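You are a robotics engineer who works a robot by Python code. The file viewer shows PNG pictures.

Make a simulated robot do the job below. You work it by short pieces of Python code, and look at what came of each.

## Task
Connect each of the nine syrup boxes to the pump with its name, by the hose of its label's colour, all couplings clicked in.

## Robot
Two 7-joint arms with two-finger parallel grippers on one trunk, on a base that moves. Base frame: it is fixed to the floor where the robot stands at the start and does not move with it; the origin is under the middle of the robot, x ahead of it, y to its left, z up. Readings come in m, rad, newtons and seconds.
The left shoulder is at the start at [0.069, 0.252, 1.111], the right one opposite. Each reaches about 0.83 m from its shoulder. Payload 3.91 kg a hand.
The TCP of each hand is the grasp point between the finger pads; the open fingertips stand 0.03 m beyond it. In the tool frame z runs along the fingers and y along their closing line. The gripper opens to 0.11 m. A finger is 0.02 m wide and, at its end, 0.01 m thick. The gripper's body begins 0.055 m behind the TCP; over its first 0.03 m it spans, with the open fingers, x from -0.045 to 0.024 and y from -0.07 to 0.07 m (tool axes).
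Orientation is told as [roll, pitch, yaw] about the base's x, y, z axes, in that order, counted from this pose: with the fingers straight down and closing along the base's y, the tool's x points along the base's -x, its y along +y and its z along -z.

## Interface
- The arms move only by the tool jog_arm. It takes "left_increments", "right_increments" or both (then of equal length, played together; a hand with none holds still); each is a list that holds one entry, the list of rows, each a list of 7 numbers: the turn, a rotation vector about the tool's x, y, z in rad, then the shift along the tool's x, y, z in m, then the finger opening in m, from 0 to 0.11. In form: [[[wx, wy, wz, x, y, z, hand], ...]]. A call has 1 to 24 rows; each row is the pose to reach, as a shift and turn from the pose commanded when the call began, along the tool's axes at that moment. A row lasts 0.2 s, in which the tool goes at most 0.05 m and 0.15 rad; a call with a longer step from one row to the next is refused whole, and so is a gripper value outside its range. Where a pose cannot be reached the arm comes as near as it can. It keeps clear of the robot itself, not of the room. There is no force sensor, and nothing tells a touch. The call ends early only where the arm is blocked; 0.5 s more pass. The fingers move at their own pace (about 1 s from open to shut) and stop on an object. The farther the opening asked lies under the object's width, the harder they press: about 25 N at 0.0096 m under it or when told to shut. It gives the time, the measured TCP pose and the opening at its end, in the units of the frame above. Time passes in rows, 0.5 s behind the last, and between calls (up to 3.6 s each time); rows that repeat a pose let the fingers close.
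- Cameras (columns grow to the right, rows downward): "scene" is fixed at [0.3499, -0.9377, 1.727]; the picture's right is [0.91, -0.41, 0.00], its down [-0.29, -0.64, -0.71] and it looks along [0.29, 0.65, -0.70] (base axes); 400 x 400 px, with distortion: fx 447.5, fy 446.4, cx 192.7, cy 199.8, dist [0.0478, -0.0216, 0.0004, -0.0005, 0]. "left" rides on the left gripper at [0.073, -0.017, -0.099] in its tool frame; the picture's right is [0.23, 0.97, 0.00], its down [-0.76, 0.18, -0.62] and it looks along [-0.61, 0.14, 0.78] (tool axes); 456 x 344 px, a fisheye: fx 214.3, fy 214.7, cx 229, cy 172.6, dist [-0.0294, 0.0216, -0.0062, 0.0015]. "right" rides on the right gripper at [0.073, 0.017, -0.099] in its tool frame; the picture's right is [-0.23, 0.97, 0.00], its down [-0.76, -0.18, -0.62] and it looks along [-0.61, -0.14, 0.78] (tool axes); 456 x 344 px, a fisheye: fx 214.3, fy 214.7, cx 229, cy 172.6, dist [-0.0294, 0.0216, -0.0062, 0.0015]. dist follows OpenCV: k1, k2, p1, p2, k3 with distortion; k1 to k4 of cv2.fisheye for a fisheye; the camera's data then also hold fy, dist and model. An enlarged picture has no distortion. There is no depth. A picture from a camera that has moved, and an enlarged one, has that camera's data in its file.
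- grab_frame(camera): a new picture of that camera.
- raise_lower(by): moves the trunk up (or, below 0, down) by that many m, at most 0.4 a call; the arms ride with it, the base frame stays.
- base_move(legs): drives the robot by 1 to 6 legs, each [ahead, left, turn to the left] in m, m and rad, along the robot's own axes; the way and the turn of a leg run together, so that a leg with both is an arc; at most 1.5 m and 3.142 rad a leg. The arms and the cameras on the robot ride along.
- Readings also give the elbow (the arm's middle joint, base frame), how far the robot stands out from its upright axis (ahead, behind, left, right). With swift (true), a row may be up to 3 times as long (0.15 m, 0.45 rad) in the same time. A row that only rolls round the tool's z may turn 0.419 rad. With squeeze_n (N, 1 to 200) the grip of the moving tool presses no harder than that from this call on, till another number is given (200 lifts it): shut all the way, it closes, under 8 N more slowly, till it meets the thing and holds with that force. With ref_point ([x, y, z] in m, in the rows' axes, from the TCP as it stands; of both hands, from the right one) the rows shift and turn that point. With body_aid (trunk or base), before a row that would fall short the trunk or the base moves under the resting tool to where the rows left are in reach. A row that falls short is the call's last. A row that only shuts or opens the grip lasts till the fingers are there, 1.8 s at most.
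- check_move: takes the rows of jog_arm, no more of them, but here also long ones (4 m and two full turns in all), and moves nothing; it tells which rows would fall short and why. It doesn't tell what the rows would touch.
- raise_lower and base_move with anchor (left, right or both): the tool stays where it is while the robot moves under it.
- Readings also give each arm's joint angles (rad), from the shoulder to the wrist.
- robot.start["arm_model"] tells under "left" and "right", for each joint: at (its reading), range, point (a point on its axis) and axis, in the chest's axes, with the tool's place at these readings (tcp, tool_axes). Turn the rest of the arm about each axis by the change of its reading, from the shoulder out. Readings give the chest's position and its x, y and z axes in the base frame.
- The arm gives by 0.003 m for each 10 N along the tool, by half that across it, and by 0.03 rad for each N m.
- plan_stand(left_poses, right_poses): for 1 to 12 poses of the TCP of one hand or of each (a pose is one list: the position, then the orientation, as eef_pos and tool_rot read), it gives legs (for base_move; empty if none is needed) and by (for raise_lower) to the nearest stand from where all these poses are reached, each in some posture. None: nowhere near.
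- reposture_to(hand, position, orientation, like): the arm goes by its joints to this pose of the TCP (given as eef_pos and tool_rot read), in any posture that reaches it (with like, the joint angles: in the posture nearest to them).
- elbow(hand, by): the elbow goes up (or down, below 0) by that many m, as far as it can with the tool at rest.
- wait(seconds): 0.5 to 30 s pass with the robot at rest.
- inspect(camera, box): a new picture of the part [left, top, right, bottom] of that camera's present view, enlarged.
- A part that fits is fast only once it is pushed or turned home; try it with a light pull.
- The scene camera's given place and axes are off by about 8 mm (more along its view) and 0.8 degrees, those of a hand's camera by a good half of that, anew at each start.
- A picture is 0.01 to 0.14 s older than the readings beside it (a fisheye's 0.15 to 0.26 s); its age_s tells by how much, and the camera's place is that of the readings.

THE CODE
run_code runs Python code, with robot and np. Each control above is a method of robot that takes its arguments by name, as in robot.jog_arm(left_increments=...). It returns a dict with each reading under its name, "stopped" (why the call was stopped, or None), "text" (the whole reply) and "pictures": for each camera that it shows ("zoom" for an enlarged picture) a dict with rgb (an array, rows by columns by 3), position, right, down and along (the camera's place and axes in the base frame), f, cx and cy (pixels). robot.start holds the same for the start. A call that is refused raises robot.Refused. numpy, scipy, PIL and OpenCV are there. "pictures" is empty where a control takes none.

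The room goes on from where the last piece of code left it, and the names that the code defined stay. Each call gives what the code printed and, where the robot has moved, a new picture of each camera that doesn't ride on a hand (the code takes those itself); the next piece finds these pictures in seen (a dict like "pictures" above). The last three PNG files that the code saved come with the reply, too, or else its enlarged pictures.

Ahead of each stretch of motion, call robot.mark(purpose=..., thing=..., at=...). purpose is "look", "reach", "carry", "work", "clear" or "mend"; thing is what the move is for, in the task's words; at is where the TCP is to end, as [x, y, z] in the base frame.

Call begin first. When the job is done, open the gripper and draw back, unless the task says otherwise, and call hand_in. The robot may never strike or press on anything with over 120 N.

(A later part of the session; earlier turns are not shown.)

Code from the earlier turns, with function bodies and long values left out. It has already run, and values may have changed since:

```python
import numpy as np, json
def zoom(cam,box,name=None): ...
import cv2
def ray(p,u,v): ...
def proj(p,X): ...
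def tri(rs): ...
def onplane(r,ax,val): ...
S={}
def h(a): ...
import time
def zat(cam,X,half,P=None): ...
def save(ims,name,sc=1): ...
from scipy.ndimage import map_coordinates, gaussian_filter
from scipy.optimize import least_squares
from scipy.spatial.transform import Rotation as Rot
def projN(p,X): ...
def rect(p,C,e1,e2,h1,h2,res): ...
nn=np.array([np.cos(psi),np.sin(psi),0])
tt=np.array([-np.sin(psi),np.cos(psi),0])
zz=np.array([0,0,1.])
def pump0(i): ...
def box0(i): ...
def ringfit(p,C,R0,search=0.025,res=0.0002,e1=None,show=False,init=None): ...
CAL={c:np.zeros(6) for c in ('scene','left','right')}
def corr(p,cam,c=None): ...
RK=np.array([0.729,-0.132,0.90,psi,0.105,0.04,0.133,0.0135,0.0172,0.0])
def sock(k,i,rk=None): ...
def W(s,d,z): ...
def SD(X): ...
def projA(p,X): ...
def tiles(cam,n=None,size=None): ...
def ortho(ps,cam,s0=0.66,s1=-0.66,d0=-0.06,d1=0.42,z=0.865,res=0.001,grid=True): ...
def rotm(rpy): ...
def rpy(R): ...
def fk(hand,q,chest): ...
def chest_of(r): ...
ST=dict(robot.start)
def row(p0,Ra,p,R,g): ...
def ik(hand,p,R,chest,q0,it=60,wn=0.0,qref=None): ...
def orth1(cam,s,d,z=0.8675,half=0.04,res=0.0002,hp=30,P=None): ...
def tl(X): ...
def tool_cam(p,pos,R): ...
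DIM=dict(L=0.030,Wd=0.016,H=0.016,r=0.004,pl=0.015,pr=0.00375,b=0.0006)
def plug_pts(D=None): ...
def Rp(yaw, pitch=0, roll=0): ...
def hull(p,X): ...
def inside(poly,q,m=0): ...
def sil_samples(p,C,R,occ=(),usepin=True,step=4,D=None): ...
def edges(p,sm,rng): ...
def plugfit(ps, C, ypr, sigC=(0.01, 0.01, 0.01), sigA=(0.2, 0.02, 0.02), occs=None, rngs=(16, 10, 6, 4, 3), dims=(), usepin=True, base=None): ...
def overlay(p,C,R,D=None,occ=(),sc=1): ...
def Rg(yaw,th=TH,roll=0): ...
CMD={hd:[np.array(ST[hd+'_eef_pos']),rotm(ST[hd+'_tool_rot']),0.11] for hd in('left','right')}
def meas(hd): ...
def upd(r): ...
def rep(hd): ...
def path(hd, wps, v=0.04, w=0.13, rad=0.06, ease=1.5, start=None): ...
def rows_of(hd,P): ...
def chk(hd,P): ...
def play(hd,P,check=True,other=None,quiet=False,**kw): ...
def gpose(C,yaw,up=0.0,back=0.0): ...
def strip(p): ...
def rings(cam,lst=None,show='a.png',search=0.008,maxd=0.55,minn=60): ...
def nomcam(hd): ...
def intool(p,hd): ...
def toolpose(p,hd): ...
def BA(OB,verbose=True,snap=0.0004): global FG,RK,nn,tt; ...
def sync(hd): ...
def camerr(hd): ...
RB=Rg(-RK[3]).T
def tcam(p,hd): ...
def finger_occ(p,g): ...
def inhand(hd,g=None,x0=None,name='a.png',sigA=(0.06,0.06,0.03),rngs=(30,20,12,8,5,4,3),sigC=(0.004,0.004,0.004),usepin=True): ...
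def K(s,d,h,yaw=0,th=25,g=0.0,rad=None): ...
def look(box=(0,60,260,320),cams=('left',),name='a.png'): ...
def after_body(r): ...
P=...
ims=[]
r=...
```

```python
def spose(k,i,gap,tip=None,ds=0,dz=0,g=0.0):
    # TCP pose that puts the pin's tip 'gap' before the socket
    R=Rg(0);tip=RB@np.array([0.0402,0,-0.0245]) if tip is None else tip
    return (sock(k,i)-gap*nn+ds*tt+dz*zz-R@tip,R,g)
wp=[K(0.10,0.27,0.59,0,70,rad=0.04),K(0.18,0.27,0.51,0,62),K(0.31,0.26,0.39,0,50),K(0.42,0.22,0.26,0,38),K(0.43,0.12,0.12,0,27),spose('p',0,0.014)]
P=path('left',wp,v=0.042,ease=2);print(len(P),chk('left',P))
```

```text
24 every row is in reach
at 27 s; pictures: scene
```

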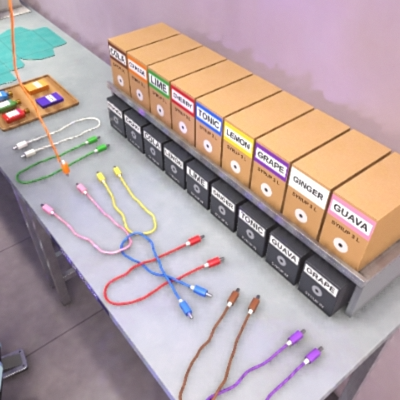

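```python
a0=CMD['left'];k1=K(0.11,0.27,0.60,0,70);k2=K(0.125,0.27,0.565,0,68);k3=K(0.145,0.27,0.535,0,65)
P=[(a0[0]+(k1[0]-a0[0])*f,k1[1],0.0) for f in np.arange(1,8)/7]+[k2,k3]
r=play('left',P)
im1=robot.grab_frame(camera='scene')['pictures']['scene']['rgb']
X=None
look((0,40,260,300),cams=('right',))
```

```text
STOPPED clock: 32.2
left_eef_pos: [0.4354, 0.1311, 1.4505]
left_tool_rot: [0.008, -1.217, 0.237]
left_grip_width: 0.0154
left_joint angles: [2.492, 0.513, -1.524, 1.983, -2.019, 1.796, -1.599]
left_elbow: [0.2273, 0.3895, 1.4628]
right_eef_pos: [0.2983, -0.3997, 1.3962]
right_tool_rot: [-0.001, 0.001, 0.001]
right_grip_width: 0.1103
right_joint angles: [0.131, 2.196, 0.595, 1.716, -0.82, 1.923, -2.653]
right_elbow: [0.0405, -0.5104, 1.4611]
left joints allow a turn about the tool's z of: [0.349, -4.712]
trunk travel left (down, up): [-0.504, 0.01]
robot x, y, heading: [0.0012, -0.0014, -0.002]
stands out: [0.47, 0.28, 0.45, 0.591]
chest position: [-0.0104, 0.0002, 1.2563]
chest axes: [[0.9877, 0.0, -0.1566], [0.0, 1.0, 0.0], [0.1566, 0.0, 0.9877]]
stopped in row 1 (left hand): the arm was blocked (arm near the robot's body); the commanded pose is now the measured one
left t 32.2 sdz [0.3208 0.2314 1.4505] err(s,fwd,z) mm [175.8  38.6  65. ] rot err [ 0.023 -0.079  0.003] grip 0.0154 q [ 2.49  0.51 -1.52  1.98 -2.02  1.8  -1.6 ] elbow [0.621 0.372 1.463] stopped stopped in row 1 (left hand): the arm was blocked (arm near the robot's body); the commanded pose is now the measured one
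at 34 s; pictures: scene, a.png
```

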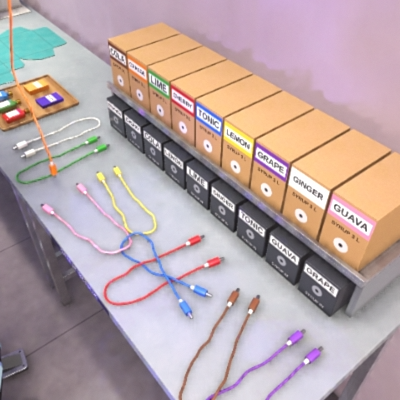

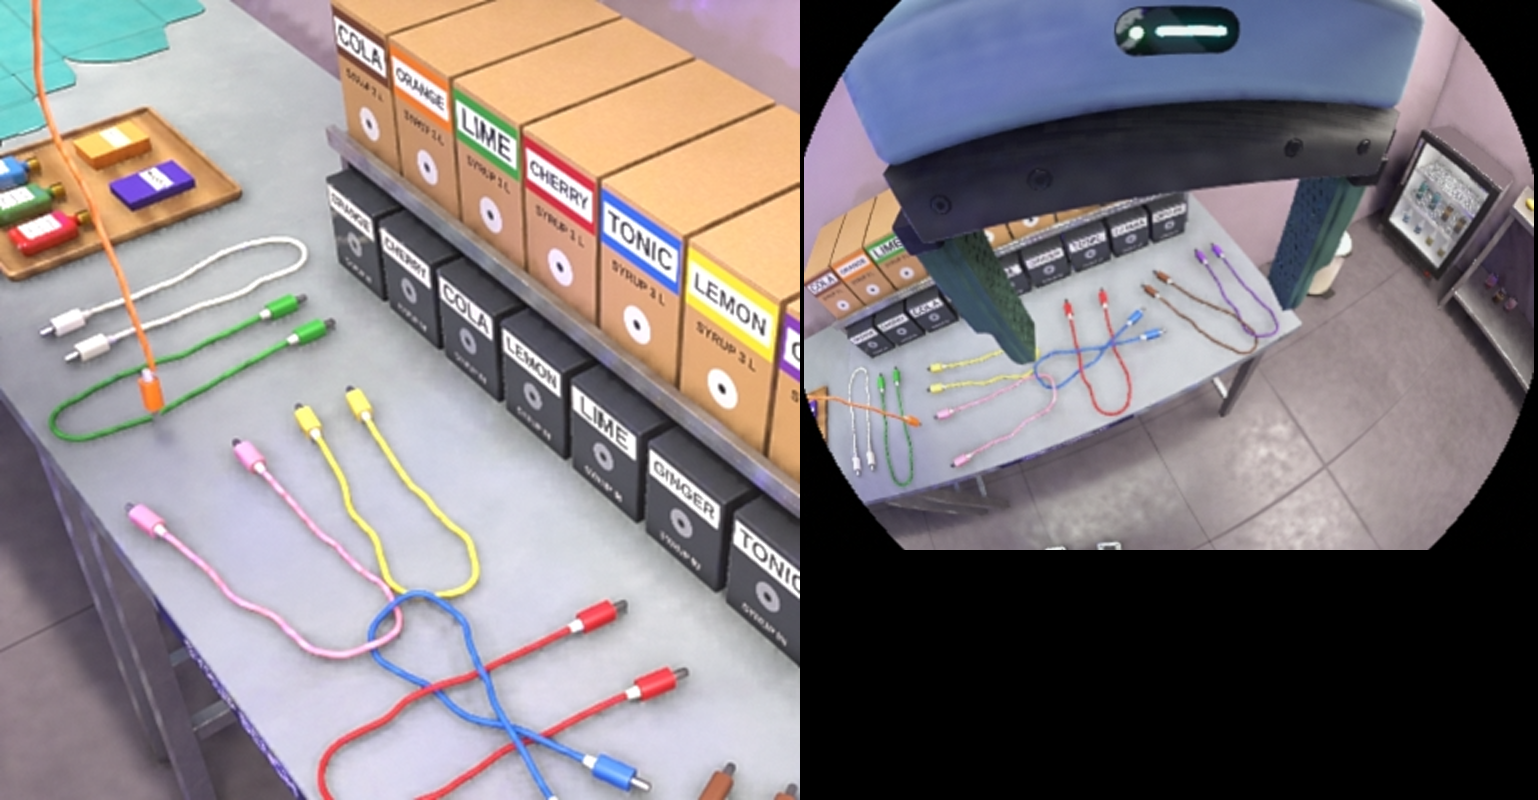

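```python
robot.mark(purpose='mend',thing='left elbow, to carry the orange hose on',at=list(map(float,meas('left')[0])))
r=robot.elbow(hand='left',by=-0.16);upd(r);print(r['text'][-200:]);sync('left');rep('left')
def lay(hd,top,rest,n=7):
    a0=CMD[hd];return [(a0[0]+(top[0]-a0[0])*f,a0[1]@Rot.from_rotvec(Rot.from_matrix(a0[1].T@top[1]).as_rotvec()*f).as_matrix(),0.0) for f in np.arange(1,n+1)/n]+rest
P=lay('left',k1,[k2,k3]);print(chk('left',P))
```

```text
2557]
chest axes: [[0.987, -0.0001, -0.1606], [0.0001, 1.0, 0.0], [0.1606, 0.0, 0.987]]
stopped (left hand): the arm was blocked (arm near the robot's body); the commanded pose is now the measured one
sync left [175.2  37.3  67.4] [ 0.0233 -0.081   0.0052]
left t 35.7 sdz [0.3209 0.2329 1.4519] err(s,fwd,z) mm [ 0.7 -0.2 -1. ] rot err [-0.001  0.002 -0.002] grip 0.0154 q [ 2.49  0.51 -1.51  1.98 -2.02  1.81 -1.61] elbow [0.619 0.367 1.462] stopped stopped (left hand): the arm was blocked (arm near the robot's body); the commanded pose is now the measured one
every row is in reach
at 37 s; pictures: scene
```

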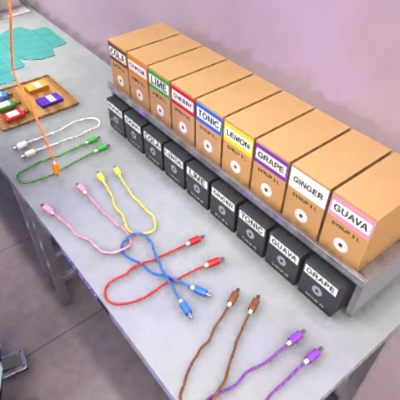

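```python
import re
def probe(hd,dp=np.zeros(3),rv=np.zeros(3),n=12):
    p,R,g=CMD[hd];P=[(p+dp*f,Rot.from_rotvec(np.array(rv)*f).as_matrix()@R,g) for f in np.arange(1,n+1)/n]
    return chk(hd,P)[:150]
for nm,dp in [('right',-tt),('left',tt),('fwd',nn),('back',-nn),('up',zz),('down',-zz)]:
    print(nm,probe('left',dp*0.24))
for nm,rv in [('yawL',zz),('yawR',-zz),('pitch down',tt),('pitch up',-tt),('roll+',nn),('roll-',-nn)]:
    print(nm,probe('left',rv=rv*0.6))
p,R,P_,A_=fk('left',ST['left_joint angles'],chest_of(ST));print(P_)
```

```text
right left hand would fall short: row 12 (row 12: the arm would meet the robot's body; short by 0.01 m and 0.0 rad; no clear posture reaches the last pose f
left left hand would fall short: row 1, 2, 3, 4, 5, 6, 7, 8, 9, 10, 11, 12 (row 1: the arm would meet the robot's body; short by 0.018 m and 0.0 rad; anoth
fwd every row is in reach
back left hand would fall short: row 1, 2, 3, 4, 5, 6, 7, 8, 9, 10, 11, 12 (row 1: the arm would meet the robot's body; short by 0.02 m and 0.0 rad; no cle
up left hand would fall short: row 1, 2, 3, 4, 5, 6, 7, 8, 9, 10, 11, 12 (row 1: the arm would meet the robot's body; short by 0.02 m and 0.0 rad; anothe
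down every row is in reach
yawL left hand would fall short: row 3, 4, 5, 6, 7, 8, 9, 10, 11, 12 (row 3: the arm would meet the robot's body; short by 0.0 m and 0.087 rad; no clear po
yawR left hand would fall short: row 2, 3, 4, 5, 6, 7, 8, 9, 10, 11, 12 (row 2: the arm would meet the robot's body; short by 0.0 m and 0.087 rad; another 
pitch down left hand would fall short: row 2, 3, 4, 5, 6, 7, 8, 9, 10, 11, 12 (row 2: the arm would meet the robot's body; short by 0.0 m and 0.087 rad; another 
pitch up every row is in reach
roll+ left hand would fall short: row 9, 10, 11, 12 (row 9: the arm would meet the robot's body; short by 0.0 m and 0.087 rad; no clear posture reaches the 
roll- left hand would fall short: row 2, 3, 4, 5, 6, 7, 8, 9, 10, 11, 12 (row 2: the arm would meet the robot's body; short by 0.0 m and 0.07 rad; another p
[[0.0095 0.1826 1.2525]
 [0.0095 0.2526 1.2525]
 [0.0729 0.3014 1.3122]
 [0.2302 0.3892 1.4628]
 [0.2545 0.2946 1.4947]
 [0.2608 0.087  1.5177]
 [0.3109 0.0996 1.4987]]
at 37 s; pictures: scene
```

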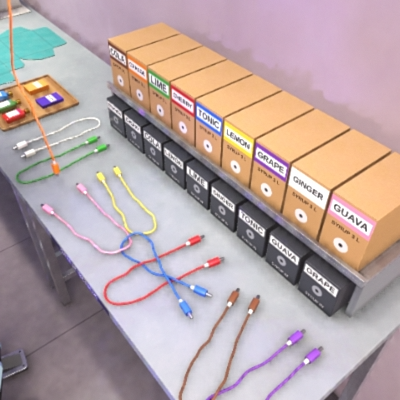

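```python
robot.mark(purpose='carry',thing='orange hose coupling to the ORANGE pump',at=list(map(float,spose('p',0,0.014)[0])))
k0=K(0.31,0.21,0.595,0,80);k1=K(0.11,0.255,0.595,0,92);k2=K(0.125,0.255,0.56,0,88);k3=K(0.145,0.255,0.53,0,83)
P=lay('left',k0,[],n=2)
P+=[(k0[0]+(k1[0]-k0[0])*f,k0[1]@Rot.from_rotvec(Rot.from_matrix(k0[1].T@k1[1]).as_rotvec()*min(1,f*2)).as_matrix(),0.0) for f in np.arange(1,8)/7]+[k2,k3]
q=np.array(ST['left_joint angles'])
for p,R,g in P:
    q,e,PP=ik('left',p,R,chest_of(ST),q);print(q.round(2),end=' ')
r=play('left',P)
look((0,40,260,300),cams=('right',))
```

```text
[ 2.47  0.51 -1.55  2.01 -2.14  1.78 -1.58] [ 2.46  0.5  -1.6   2.03 -2.25  1.76 -1.55] [ 2.46  0.41 -1.62  2.   -2.31  1.79 -1.5 ] [ 2.46  0.32 -1.65  1.96 -2.36  1.81 -1.46] [ 2.46  0.23 -1.67  1.91 -2.41  1.83 -1.42] [ 2.45  0.14 -1.68  1.84 -2.44  1.84 -1.41] [ 2.45  0.05 -1.67  1.75 -2.43  1.84 -1.41] [ 2.44 -0.03 -1.67  1.66 -2.43  1.84 -1.42] [ 2.44 -0.12 -1.67  1.55 -2.43  1.83 -1.43] [ 2.39 -0.08 -1.67  1.65 -2.4   1.87 -1.38] [ 2.34 -0.02 -1.65  1.75 -2.35  1.9  -1.34] left t 39.6 sdz [0.145  0.2531 1.3809] err(s,fwd,z) mm [0.  1.9 0.4] rot err [ 0.003 -0.001 -0.   ] grip 0.0153 q [ 2.47 -0.04 -1.78  1.75 -2.22  1.78 -1.24] elbow [0.442 0.385 1.475] stopped None
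at 40 s; pictures: scene, a.png
```

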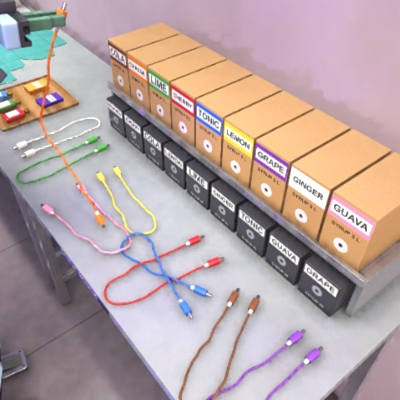

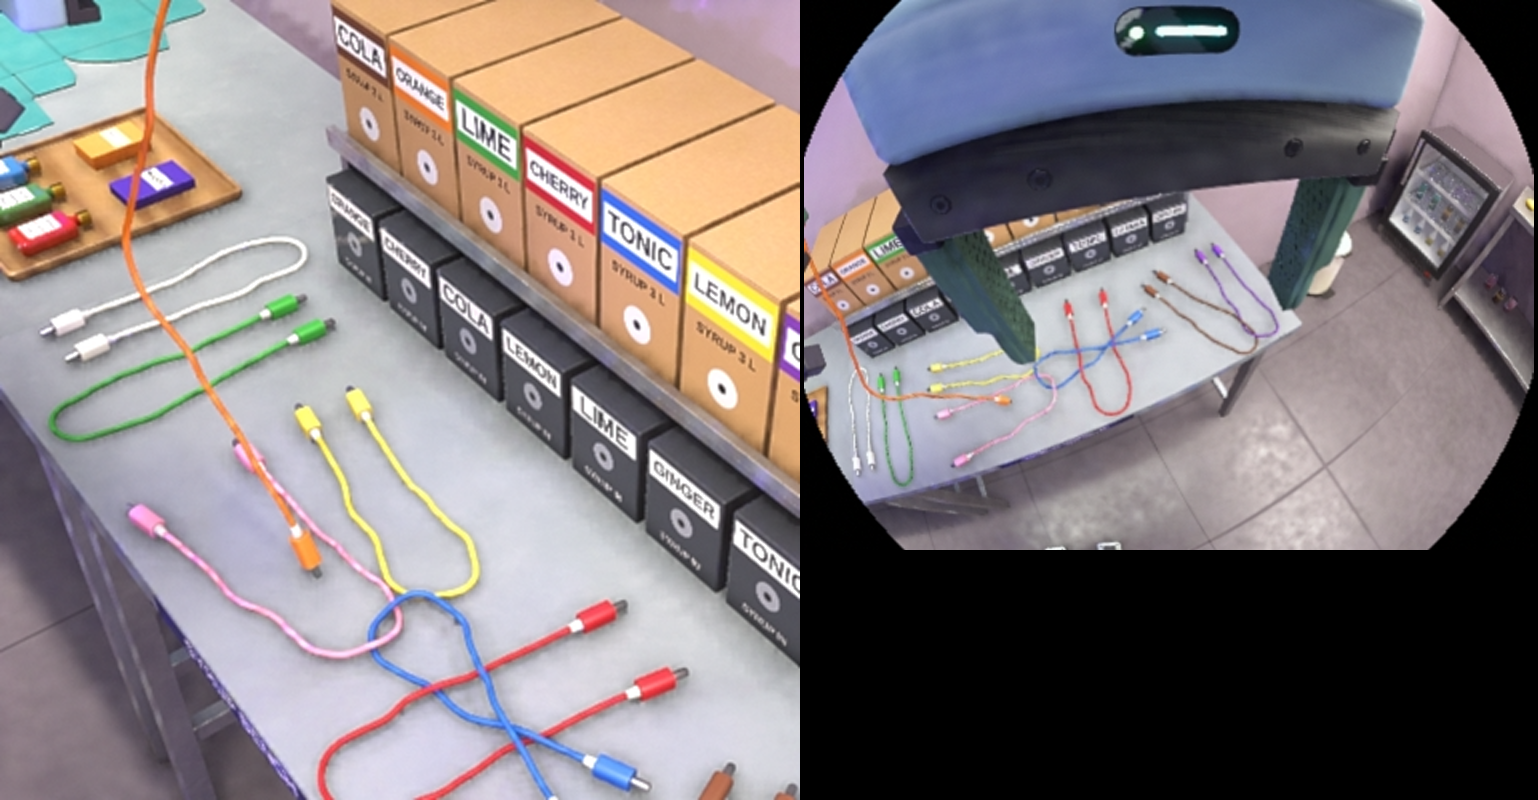

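```python
wp=[K(0.20,0.25,0.46,0,75),K(0.32,0.245,0.35,0,58),K(0.42,0.21,0.24,0,42),K(0.43,0.12,0.12,0,27),spose('p',0,0.014)]
P=path('left',wp,v=0.04,ease=2);print(len(P))
r=play('left',P);camerr('left')
look((0,40,260,300),cams=('left',))
f=inhand('left',name='b.png')
```

```text
18
left t 44.0 sdz [0.4224 0.0533 0.9249] err(s,fwd,z) mm [-0.9  0.9  0.8] rot err [-0.002 -0.005 -0.001] grip 0.0153 q [ 1.79  0.6  -2.17  1.45 -1.94  0.85 -1.8 ] elbow [0.635 0.295 1.252] stopped None
cam-derived err (s,fwd,z) [ 0.44  0.74 -2.15] [-0.0003 -0.0038  0.0002]
in hand: centre(fwd,left,up) [ 11.15  -0.22 -24.49] ypr [-0.5  0.7  2.5] tip [ 40.45  -0.46 -24.11] med 0.52 n 74
at 44 s; pictures: scene, a.png, b.png
```

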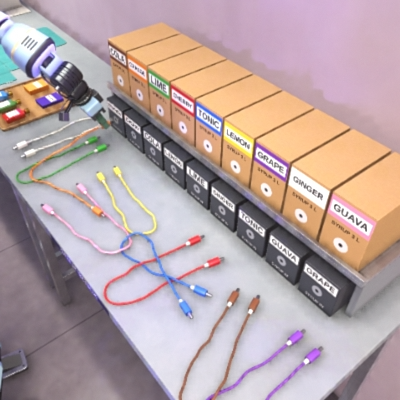

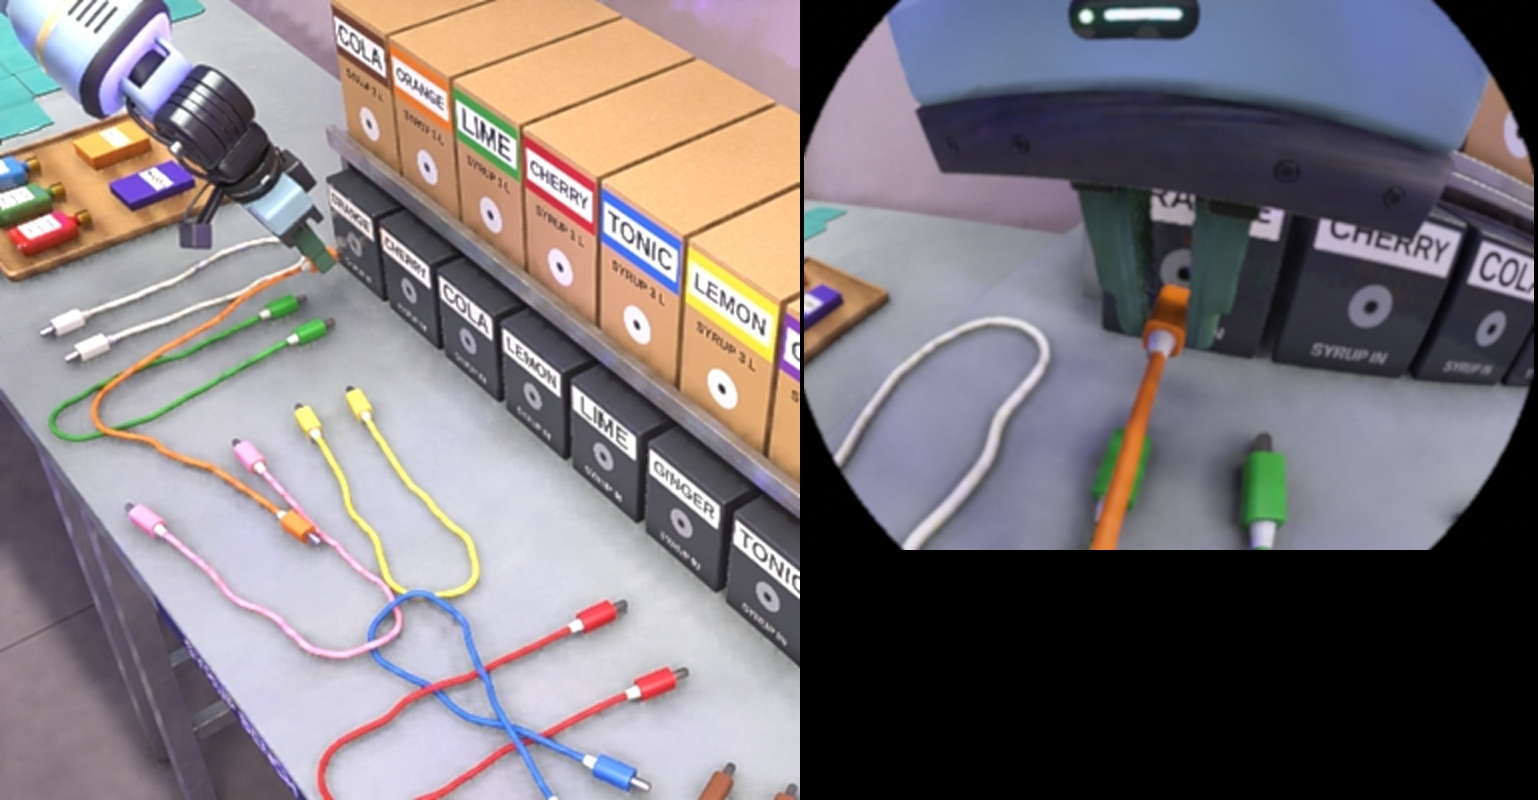

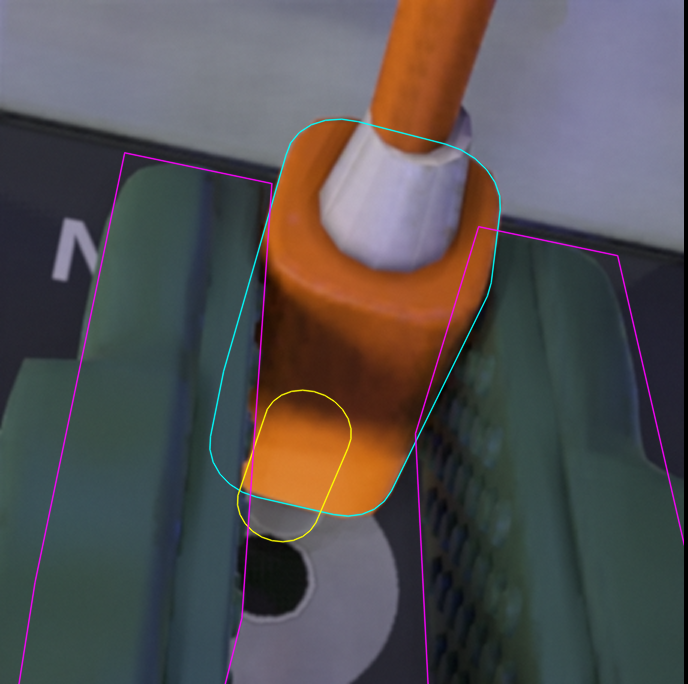

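```python
def ring_edges(zc,X,R_,rng=0.003,occ=(),sign=1,n=90):
    res=0.0001;an=np.linspace(0,2*np.pi,n,endpoint=False);ro=np.arange(-rng,rng+1e-9,res)
    dirs=np.cos(an)[:,None]*tt+np.sin(an)[:,None]*zz
    PP=X+dirs[:,None,:]*(R_+ro)[None,:,None];uv=projN(zc,PP)
    g=gaussian_filter(zc['rgb'].astype(float).min(2),0.8)
    pr=map_coordinates(g,[uv[...,1],uv[...,0]],order=1,mode='nearest');pr=gaussian_filter(pr,(0,1.0))
    dg=-sign*np.gradient(pr,axis=1);k=dg.argmax(1);st=dg.max(1)
    w=np.clip(dg-0.5*st[:,None],0,None)*(np.abs(ro[None]-ro[k][:,None])<0.001);rk=(w*ro).sum(1)/(w.sum(1)+1e-9)
    E=projN(zc,X+dirs*(R_+rk)[:,None]);H,Wd=g.shape
    ok=(E[:,0]>3)&(E[:,0]<Wd-4)&(E[:,1]>3)&(E[:,1]<H-4)&(k>1)&(k<len(ro)-2)
    for o in occ: ok&=~inside(o,E,3)
    if ok.sum()<4: return E[:0]
    ok&=st>max(1.5,0.4*np.percentile(st[ok],85))
    return E[ok]
RH=0.00435
def localize(hd,target=None,f=None,maxd=0.36,show='a.png',prior=(0.002,0.004),verbose=True):
    # returns the corrected camera offset (camera frame) from the rings in view
    S[hd]=robot.grab_frame(camera=hd)['pictures'][hd];base=corr(S[hd],hd);Zs=[];g=ST[hd+'_grip_width']
    for k in 'pb':
        for i in range(9):
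            X=sock(k,i);d=X-base['position'];D=np.linalg.norm(d)
            if D>maxd or d@nn/D<0.35 or d@base['along']/D<np.cos(np.radians(63)): continue
            u,v=proj(base,X)
            if not(8<u<448 and 8<v<336): continue
            uu=u if hd=='left' else 458-u
            if v>200+(uu-75)*0.125 and 60<uu<385: continue
            z=zat(hd,X,max(24,int(214*0.027/D)),P=base);tp=tcam(z,hd);occ=finger_occ(tp,g)
            if f is not None:
                for P_ in plug_pts():
                    v_,uv=hull(tp,f['C']+P_@f['R'].T);occ.append(uv[v_])
            Zs.append((k,i,z,occ))
    ex=np.zeros(6)
    for rng in(0.0055,0.003,0.0015,0.001):
        dat=[]
        for k,i,z,occ in Zs:
            zc=corr(z,hd,CAL[hd]+ex);X=sock(k,i);R_=RK[7] if k=='p' else RK[8]
            E=ring_edges(zc,X,R_,rng,occ)
            if len(E)>=12: dat.append((z,X,R_,E,k,i))
            if (k,i)==target and rng<0.002:
                E=ring_edges(zc,X,RH,rng,occ,sign=-1,n=40)
                if len(E)>=8: dat.append((z,X,RH,E,k,i))
        def res(e):
            out=[]
            for z,X,R_,E,k,i in dat:
                zc=corr(z,hd,CAL[hd]+e)
                dr=((E[:,0:1]-z['cx'])/z['f'])*zc['right']+((E[:,1:2]-z['cy'])/z['f'])*zc['down']+zc['along']
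                Q=zc['position']+dr*(((X-zc['position'])@nn)/(dr@nn))[:,None]
                out.append((np.linalg.norm(Q-X,axis=1)-R_)/(rng/8)*(1 if (k,i)==target else 0.5))
            return out
        sg=np.array([prior[0]]*3+[prior[1]]*3)
        if not dat: print('no rings');return None
        s=least_squares(lambda e:np.r_[np.concatenate(res(e)),np.repeat(e/sg/2,16)],ex,loss='cauchy',x_scale=sg);ex=s.x
    rs=res(ex);ims=[]
    for (z,X,R_,E,k,i),r_ in zip(dat,rs):
        r_=r_*rng/8/(1 if (k,i)==target else 0.5)
        if verbose: print('  ',k,i,'R %.1f n %d inl %d med %.2f mad %.2f'%(R_*1e3,len(E),(np.abs(r_)<0.0003).sum(),np.median(r_)*1e3,np.median(np.abs(r_))*1e3),end=';')
    if verbose: print('\n   ex',np.round(ex*1e3,1))
    cam=corr(S[hd],hd,CAL[hd]+ex);tc=tcam(S[hd],hd)
    Rw=np.stack([cam['right'],cam['down'],cam['along']],1);Rt=np.stack([tc['right'],tc['down'],tc['along']],1)
    R=Rw@Rt.T;p=cam['position']-R@tc['position']
    return dict(p=p,R=R,ex=ex,Zs=Zs,dat=dat)
def rel(X,k,i):
    d=X-sock(k,i);return np.round(np.array([d@tt,d@nn,d[2]])*1e3,2)
def ypr_of(R):
    y,p,r=Rot.from_matrix(R).as_euler('ZYX');return np.round(np.degrees([y-RK[3],-p,r]),2)
L=localize('left',('p',0),f)
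print('tip rel socket (s,fwd,z)',rel(L['p']+L['R']@f['tip'],'p',0),'plug ypr',ypr_of(L['R']@f['R']),'tool',ypr_of(L['R']@RB))
def side(k,i,L,f,hd,cam='scene',name='b.png',hp=22):
    X=sock(k,i);z=zat(cam,X-0.02*nn,hp,P=corr(S[cam],cam));zc=corr(z,cam)
    q=ringfit(zc,X,RK[7] if k=='p' else RK[8],search=0.006);sh=q['X']-X
    print('side ring shift',np.round(sh*1e3,2),q['n'],round(q['R']*1e3,2))
    zc['position']=zc['position']-sh
    C=L['p']+L['R']@f['C'];R=L['R']@f['R']
    save([cv2.resize(zc['rgb'],None,fx=1.7,fy=1.7,interpolation=cv2.INTER_CUBIC),overlay(zc,C,R,sc=1.7)],name)
    return zc
zc=side('p',0,L,f,'left')
```

```text
p 0 R 13.6 n 35 inl 34 med -0.01 mad 0.02;   p 0 R 4.3 n 18 inl 16 med 0.14 mad 0.15;   p 1 R 13.6 n 90 inl 90 med -0.07 mad 0.07;   p 2 R 13.6 n 90 inl 90 med -0.04 mad 0.04;
   ex [-0.5  0.9 -1.9  1.3 -1.3  1.5]
tip rel socket (s,fwd,z) [ -0.9  -14.21  -0.11] plug ypr [-0.56  0.87  2.48] tool [-0.1   0.14 -0.04]
side ring shift [ 0.08 -0.32 -0.03] 114 13.49
at 44 s; pictures: b.png
```

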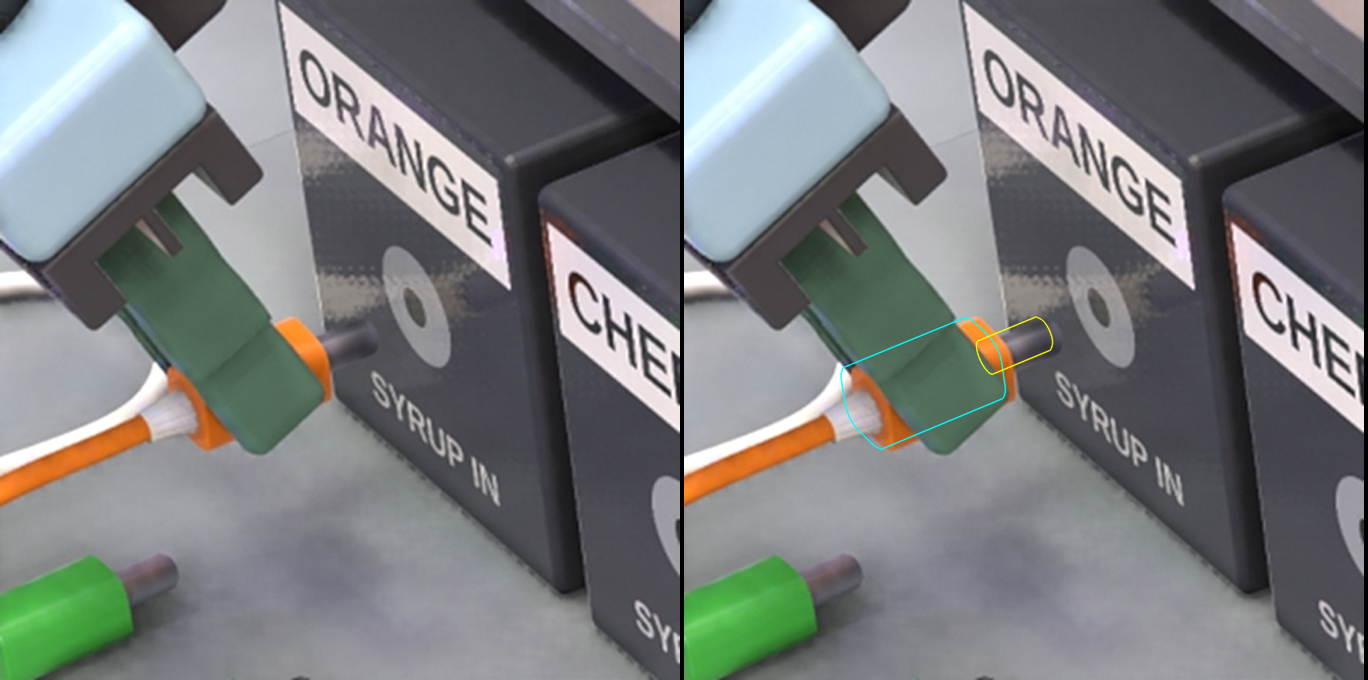

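```python
DIM.update(L=0.030,Wd=0.016,H=0.016,r=0.0046,pl=0.0143,pr=0.0038)
def world_cam(ptool,L):
    q=dict(ptool);q['position']=L['p']+L['R']@ptool['position']
    for k in('right','down','along'): q[k]=L['R']@ptool[k]
    return q
def finger_occ_w(p,L,g):
    out=[];cy=(L['R'].T@(p['position']-L['p']))[1];sy=np.sign(cy)
    X=np.array([[sx*0.0102,sy*(g/2+t),z] for sx in(-1,1) for t,z in((0,0.0302),(0.008,0.0302),(0.011,0.024),(0,-0.04),(0.016,-0.04),(0.015,0.01))])
    v,uv=hull(p,L['p']+X@L['R'].T);return [uv[v]]
def joint(hd,L,f,zc,dims=(),name='b.png',rngs=(12,8,5,4,3)):
    g=ST[hd+'_grip_width'];ph=world_cam(f['p'],L);C=L['p']+L['R']@f['C']
    occs=[finger_occ(f['p'],g),finger_occ_w(zc,L,g)]
    j=plugfit([ph,zc],C,f['ypr'],sigC=(0.004,)*3,sigA=(0.03,0.05,0.03),occs=occs,rngs=rngs,base=L['R']@RB,dims=dims)
    o=dict(f);o['C']=L['R'].T@(j['C']-L['p']);o['R']=L['R'].T@j['R'];o['ypr']=j['ypr'];o['tip']=o['C']+o['R'][:,0]*(j['D']['L']/2+j['D']['pl'])
    print('joint: centre',np.round(RB.T@o['C']*1e3,2),'ypr',np.degrees(o['ypr']).round(1),'tip',np.round(RB.T@o['tip']*1e3,2),'med %.2f n %d'%(j['med'],j['n']),{k:round(j['D'][k]*1e3,2) for k in dims})
    if name: save([overlay(ph,j['C'],j['R'],j['D'],sc=1.5),overlay(zc,j['C'],j['R'],j['D'],occ=occs[1],sc=1.7)],name)
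    return o
f=inhand('left',name=None)
fj=joint('left',L,f,zc,dims=('L','Wd','H','r','pl'))
print('tip rel',rel(L['p']+L['R']@fj['tip'],'p',0))
fj=joint('left',L,fj,zc,name='c.png')
print('tip rel',rel(L['p']+L['R']@fj['tip'],'p',0))
```

```text
in hand: centre(fwd,left,up) [ 12.94   0.   -25.71] ypr [-0.8  1.1  2.3] tip [ 42.23  -0.41 -25.14] med 0.58 n 74
joint: centre [ 13.55   0.15 -26.16] ypr [-0.2  0.9  3.6] tip [ 42.82   0.04 -25.7 ] med 0.32 n 140 {'L': np.float64(30.23), 'Wd': np.float64(15.89), 'H': np.float64(16.22), 'r': np.float64(4.7), 'pl': np.float64(14.16)}
tip rel [ -0.41 -11.83  -1.68]
joint: centre [ 13.59   0.12 -26.16] ypr [-0.4  1.5  4.4] tip [ 42.88  -0.09 -25.41] med 0.34 n 137 {}
tip rel [ -0.54 -11.78  -1.39]
at 44 s; pictures: b.png, c.png
```

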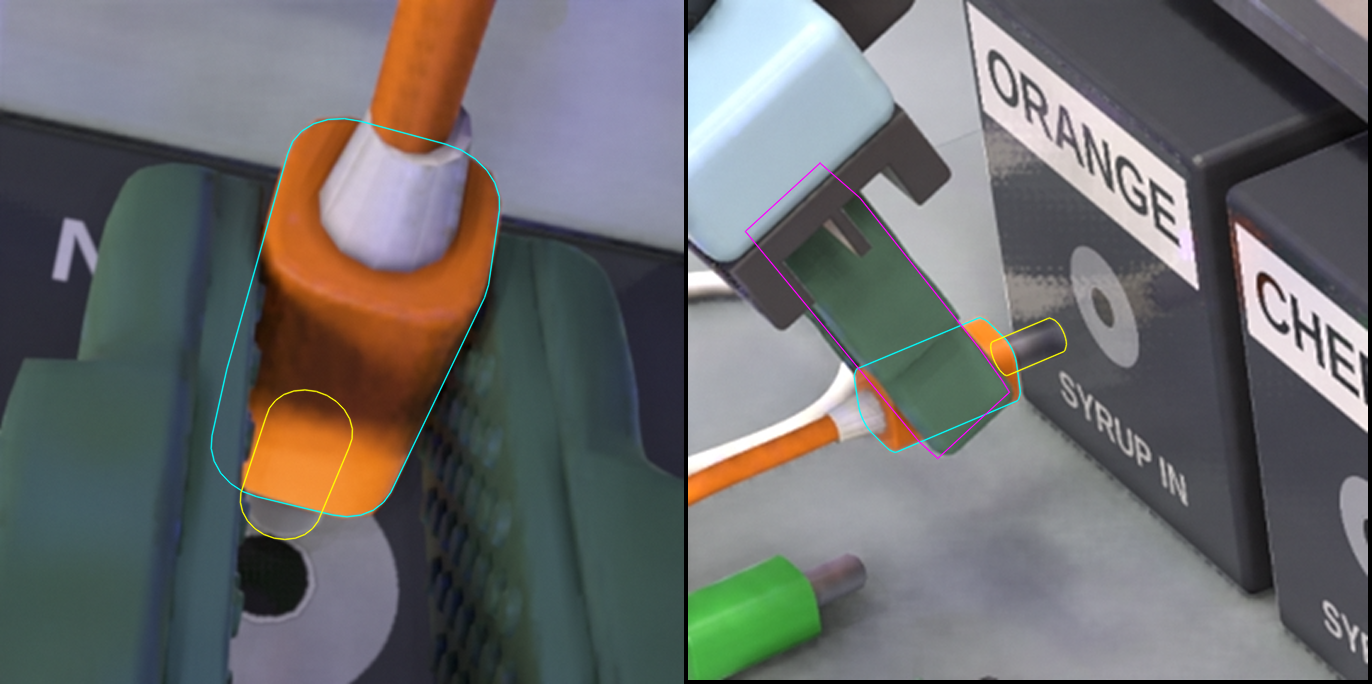

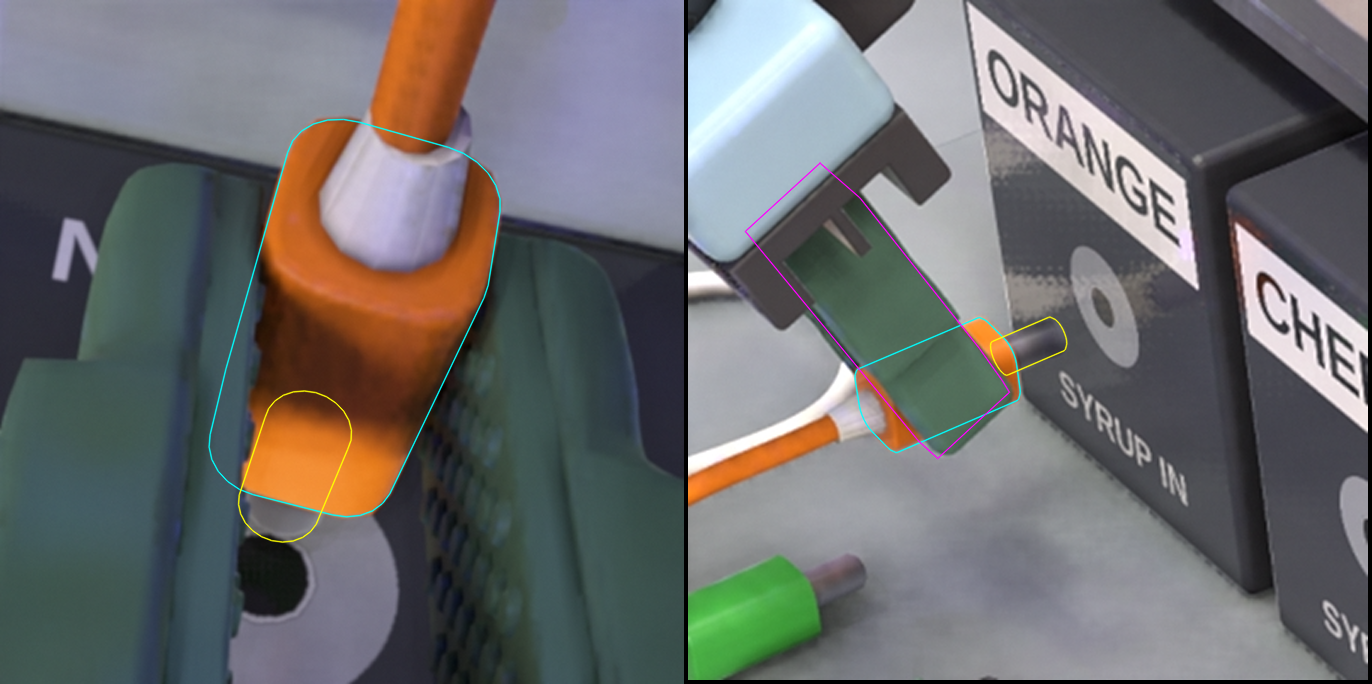

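```python
DIM.update(L=0.0302,Wd=0.016,H=0.016,r=0.0047,pl=0.0142,pr=0.0038)
def shift(hd,ds=0,df=0,dz=0,g=None,base=None):
    p,R,g0=base or CMD[hd];return (p+1e-3*(ds*tt+df*nn+dz*zz),R,g0 if g is None else g)
def measure(hd,k,i,f,name='b.png',cam='scene',useside=True):
    f=inhand(hd,x0=f,name=None,rngs=(14,10,6,4,3))
    L=localize(hd,(k,i),f,verbose=False)
    print('hand-only tip rel',rel(L['p']+L['R']@f['tip'],k,i),'tool ypr',ypr_of(L['R']@RB),'ex',np.round(L['ex']*1e3,1),[(d[4],d[5],len(d[3])) for d in L['dat']])
    if useside:
        zc=side(k,i,L,f,hd,cam=cam,name='c.png');f=joint(hd,L,f,zc,name=name,rngs=(10,6,4,3))
    else: save([f['im']],name)
    e=rel(L['p']+L['R']@f['tip'],k,i);print('TIP REL (s,fwd,z)',e,'plug ypr',ypr_of(L['R']@f['R']))
    return f,L,e
robot.mark(purpose='work',thing='orange coupling into the ORANGE pump',at=list(map(float,shift('left',0.5,26,1.6)[0])))
r=play('left',[shift('left',0.45,5,1.6),shift('left',0.45,8.8,1.6)],check=False);camerr('left')
fj,L,e=measure('left','p',0,fj)
```

```text
left t 44.7 sdz [0.4239 0.0443 0.9257] err(s,fwd,z) mm [ 0.1  1.1 -0. ] rot err [-0.002 -0.003 -0.001] grip 0.0153 q [ 1.78  0.6  -2.16  1.41 -1.92  0.84 -1.84] elbow [0.63  0.292 1.252] stopped None
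cam-derived err (s,fwd,z) [ 0.68  0.76 -1.41] [-0.0011 -0.0026 -0.0016]
in hand: centre(fwd,left,up) [ 12.32  -0.05 -25.28] ypr [ 0.2 -0.1  5.9] tip [ 41.52   0.08 -25.31] med 0.46 n 74
hand-only tip rel [-0.47 -5.67 -0.11] tool ypr [ 0.01  0.12 -0.07] ex [-1.3 -1.  -2.7 -0.1  1.9 -0.3] [('p', 0, 33), ('p', 0, 16), ('p', 1, 90), ('p', 2, 90)]
side ring shift [ 0.08 -0.32 -0.04] 103 13.49
joint: centre [ 13.72   0.16 -26.27] ypr [0.2 1.2 6.3] tip [ 43.02   0.25 -25.67] med 0.63 n 138 {}
TIP REL (s,fwd,z) [-0.3  -4.18 -0.47] plug ypr [0.19 1.3  6.23]
at 45 s; pictures: scene, c.png, b.png
```

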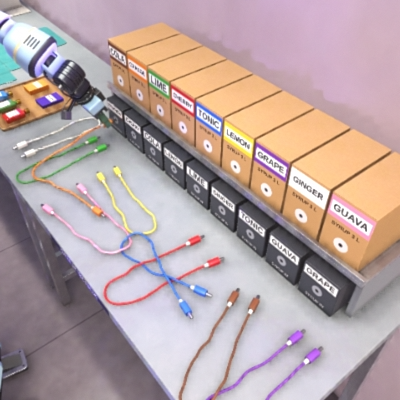

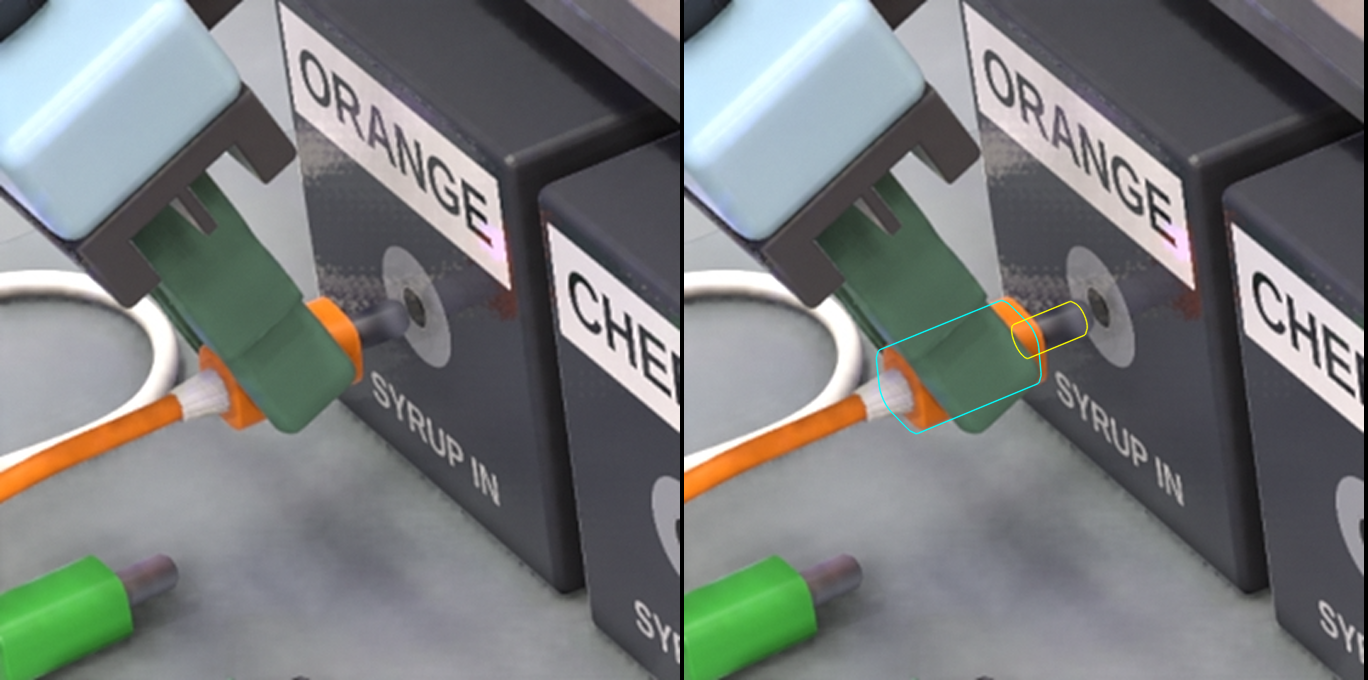

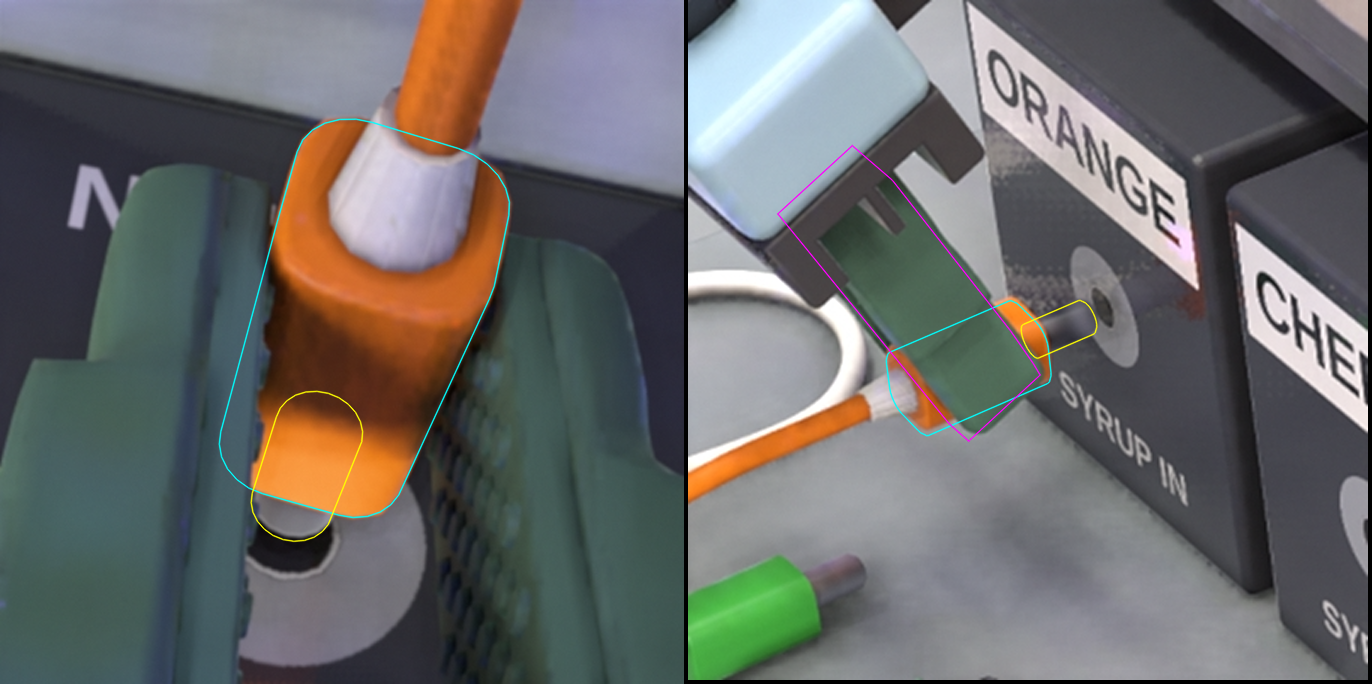

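```python
B0=shift('left',0.3,0,0.6)
r=play('left',[shift('left',df=x,base=B0) for x in (2,6,10,14,17.5,20.2,20.2)],check=False);camerr('left')
fj,L,e=measure('left','p',0,fj)
```

```text
left t 46.5 sdz [0.4247 0.0275 0.9252] err(s,fwd,z) mm [ 0.6 -2.3 -1.1] rot err [-0.001  0.003 -0.002] grip 0.0153 q [ 1.76  0.56 -2.14  1.31 -1.85  0.84 -1.94] elbow [0.624 0.29  1.247] stopped None
cam-derived err (s,fwd,z) [-1.14 -3.01 -1.46] [-0.0022  0.0073  0.0005]
in hand: centre(fwd,left,up) [ 12.63  -0.03 -25.51] ypr [0.1 0.7 6.3] tip [ 41.83   0.   -25.14] med 0.22 n 75
hand-only tip rel [-0.03 12.2   0.17] tool ypr [ 0.01 -0.47 -0.04] ex [ 0.6 -0.  -1.2  0.6 -0.3 -0. ] [('p', 0, 17), ('p', 1, 90), ('p', 2, 90)]
side ring shift [ 0.08 -0.31 -0.03] 85 13.5
joint: centre [ 12.73  -0.01 -25.56] ypr [0.1 0.8 6.2] tip [ 42.02   0.02 -25.16] med 0.25 n 132 {}
TIP REL (s,fwd,z) [-0.01 12.4   0.15] plug ypr [0.07 0.31 6.21]
at 46 s; pictures: scene, c.png, b.png
```

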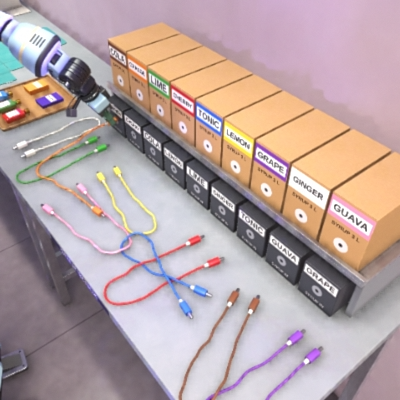

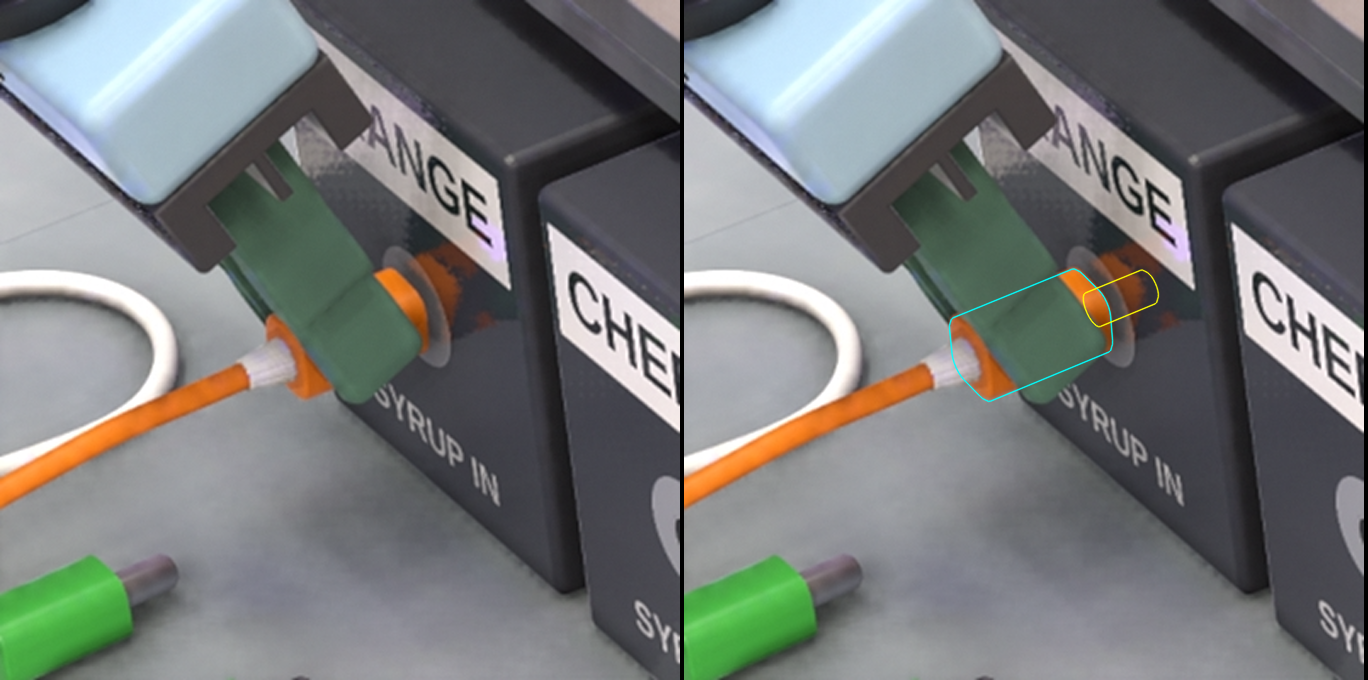

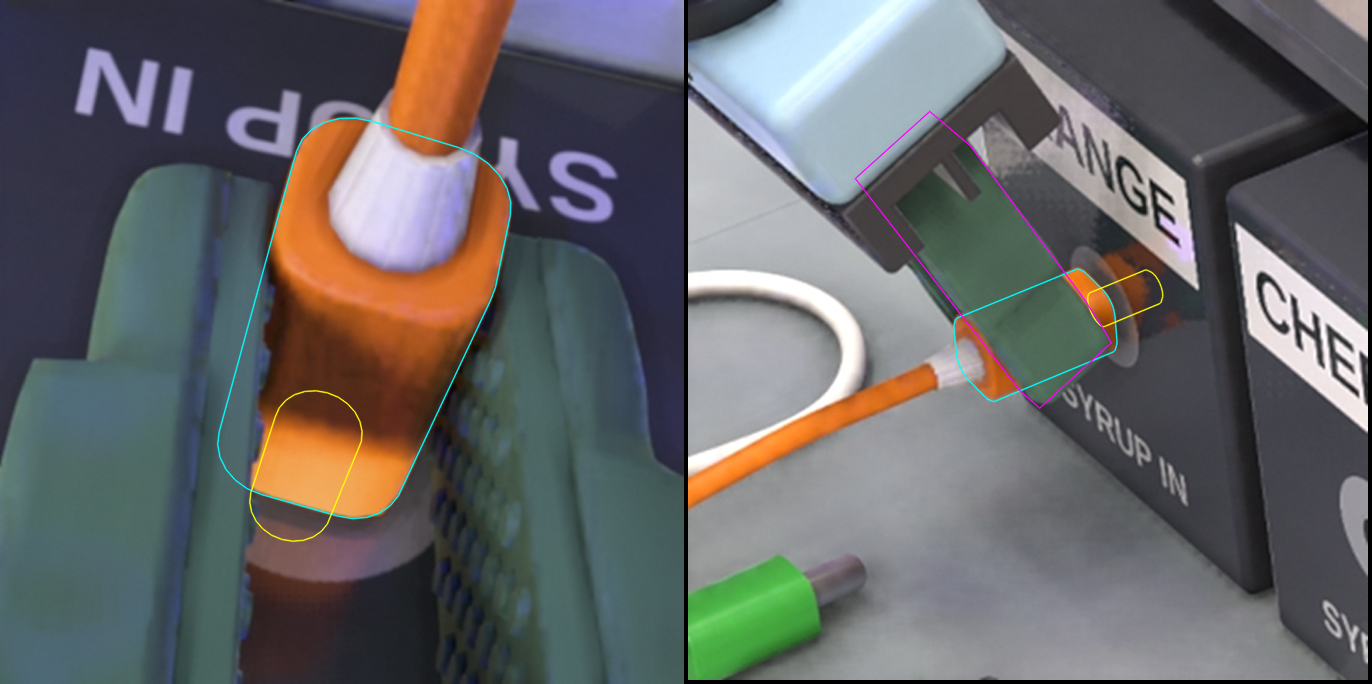

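```python
r=play('left',[shift('left',df=x,base=B0) for x in (22,23.5,23.5)],check=False);camerr('left')
fj,L,e=measure('left','p',0,fj)
```

```text
left t 47.1 sdz [0.4242 0.0259 0.9259] err(s,fwd,z) mm [ 0.1 -4.  -0.4] rot err [-0.002  0.01   0.   ] grip 0.0153 q [ 1.76  0.56 -2.14  1.29 -1.83  0.84 -1.95] elbow [0.62  0.289 1.246] stopped None
cam-derived err (s,fwd,z) [ 0.11 -4.33 -0.73] [-0.      0.0109  0.0021]
in hand: centre(fwd,left,up) [ 12.92   0.03 -25.73] ypr [0.1 1.1 6.3] tip [ 42.11   0.09 -25.19] med 0.24 n 76
hand-only tip rel [ 0.12 15.05  0.13] tool ypr [ 0.1  -0.58  0.06] ex [-0.6 -0.6 -0.5 -0.1 -1.  -1.2] [('p', 0, 16), ('p', 1, 90), ('p', 2, 90)]
side ring shift [ 0.08 -0.32 -0.  ] 84 13.49
joint: centre [ 12.3   -0.07 -25.27] ypr [0.1 0.4 6.3] tip [ 41.6   -0.02 -25.06] med 0.28 n 130 {}
TIP REL (s,fwd,z) [ 0.01 14.53  0.27] plug ypr [ 0.2  -0.16  6.35]
at 47 s; pictures: scene, c.png, b.png
```

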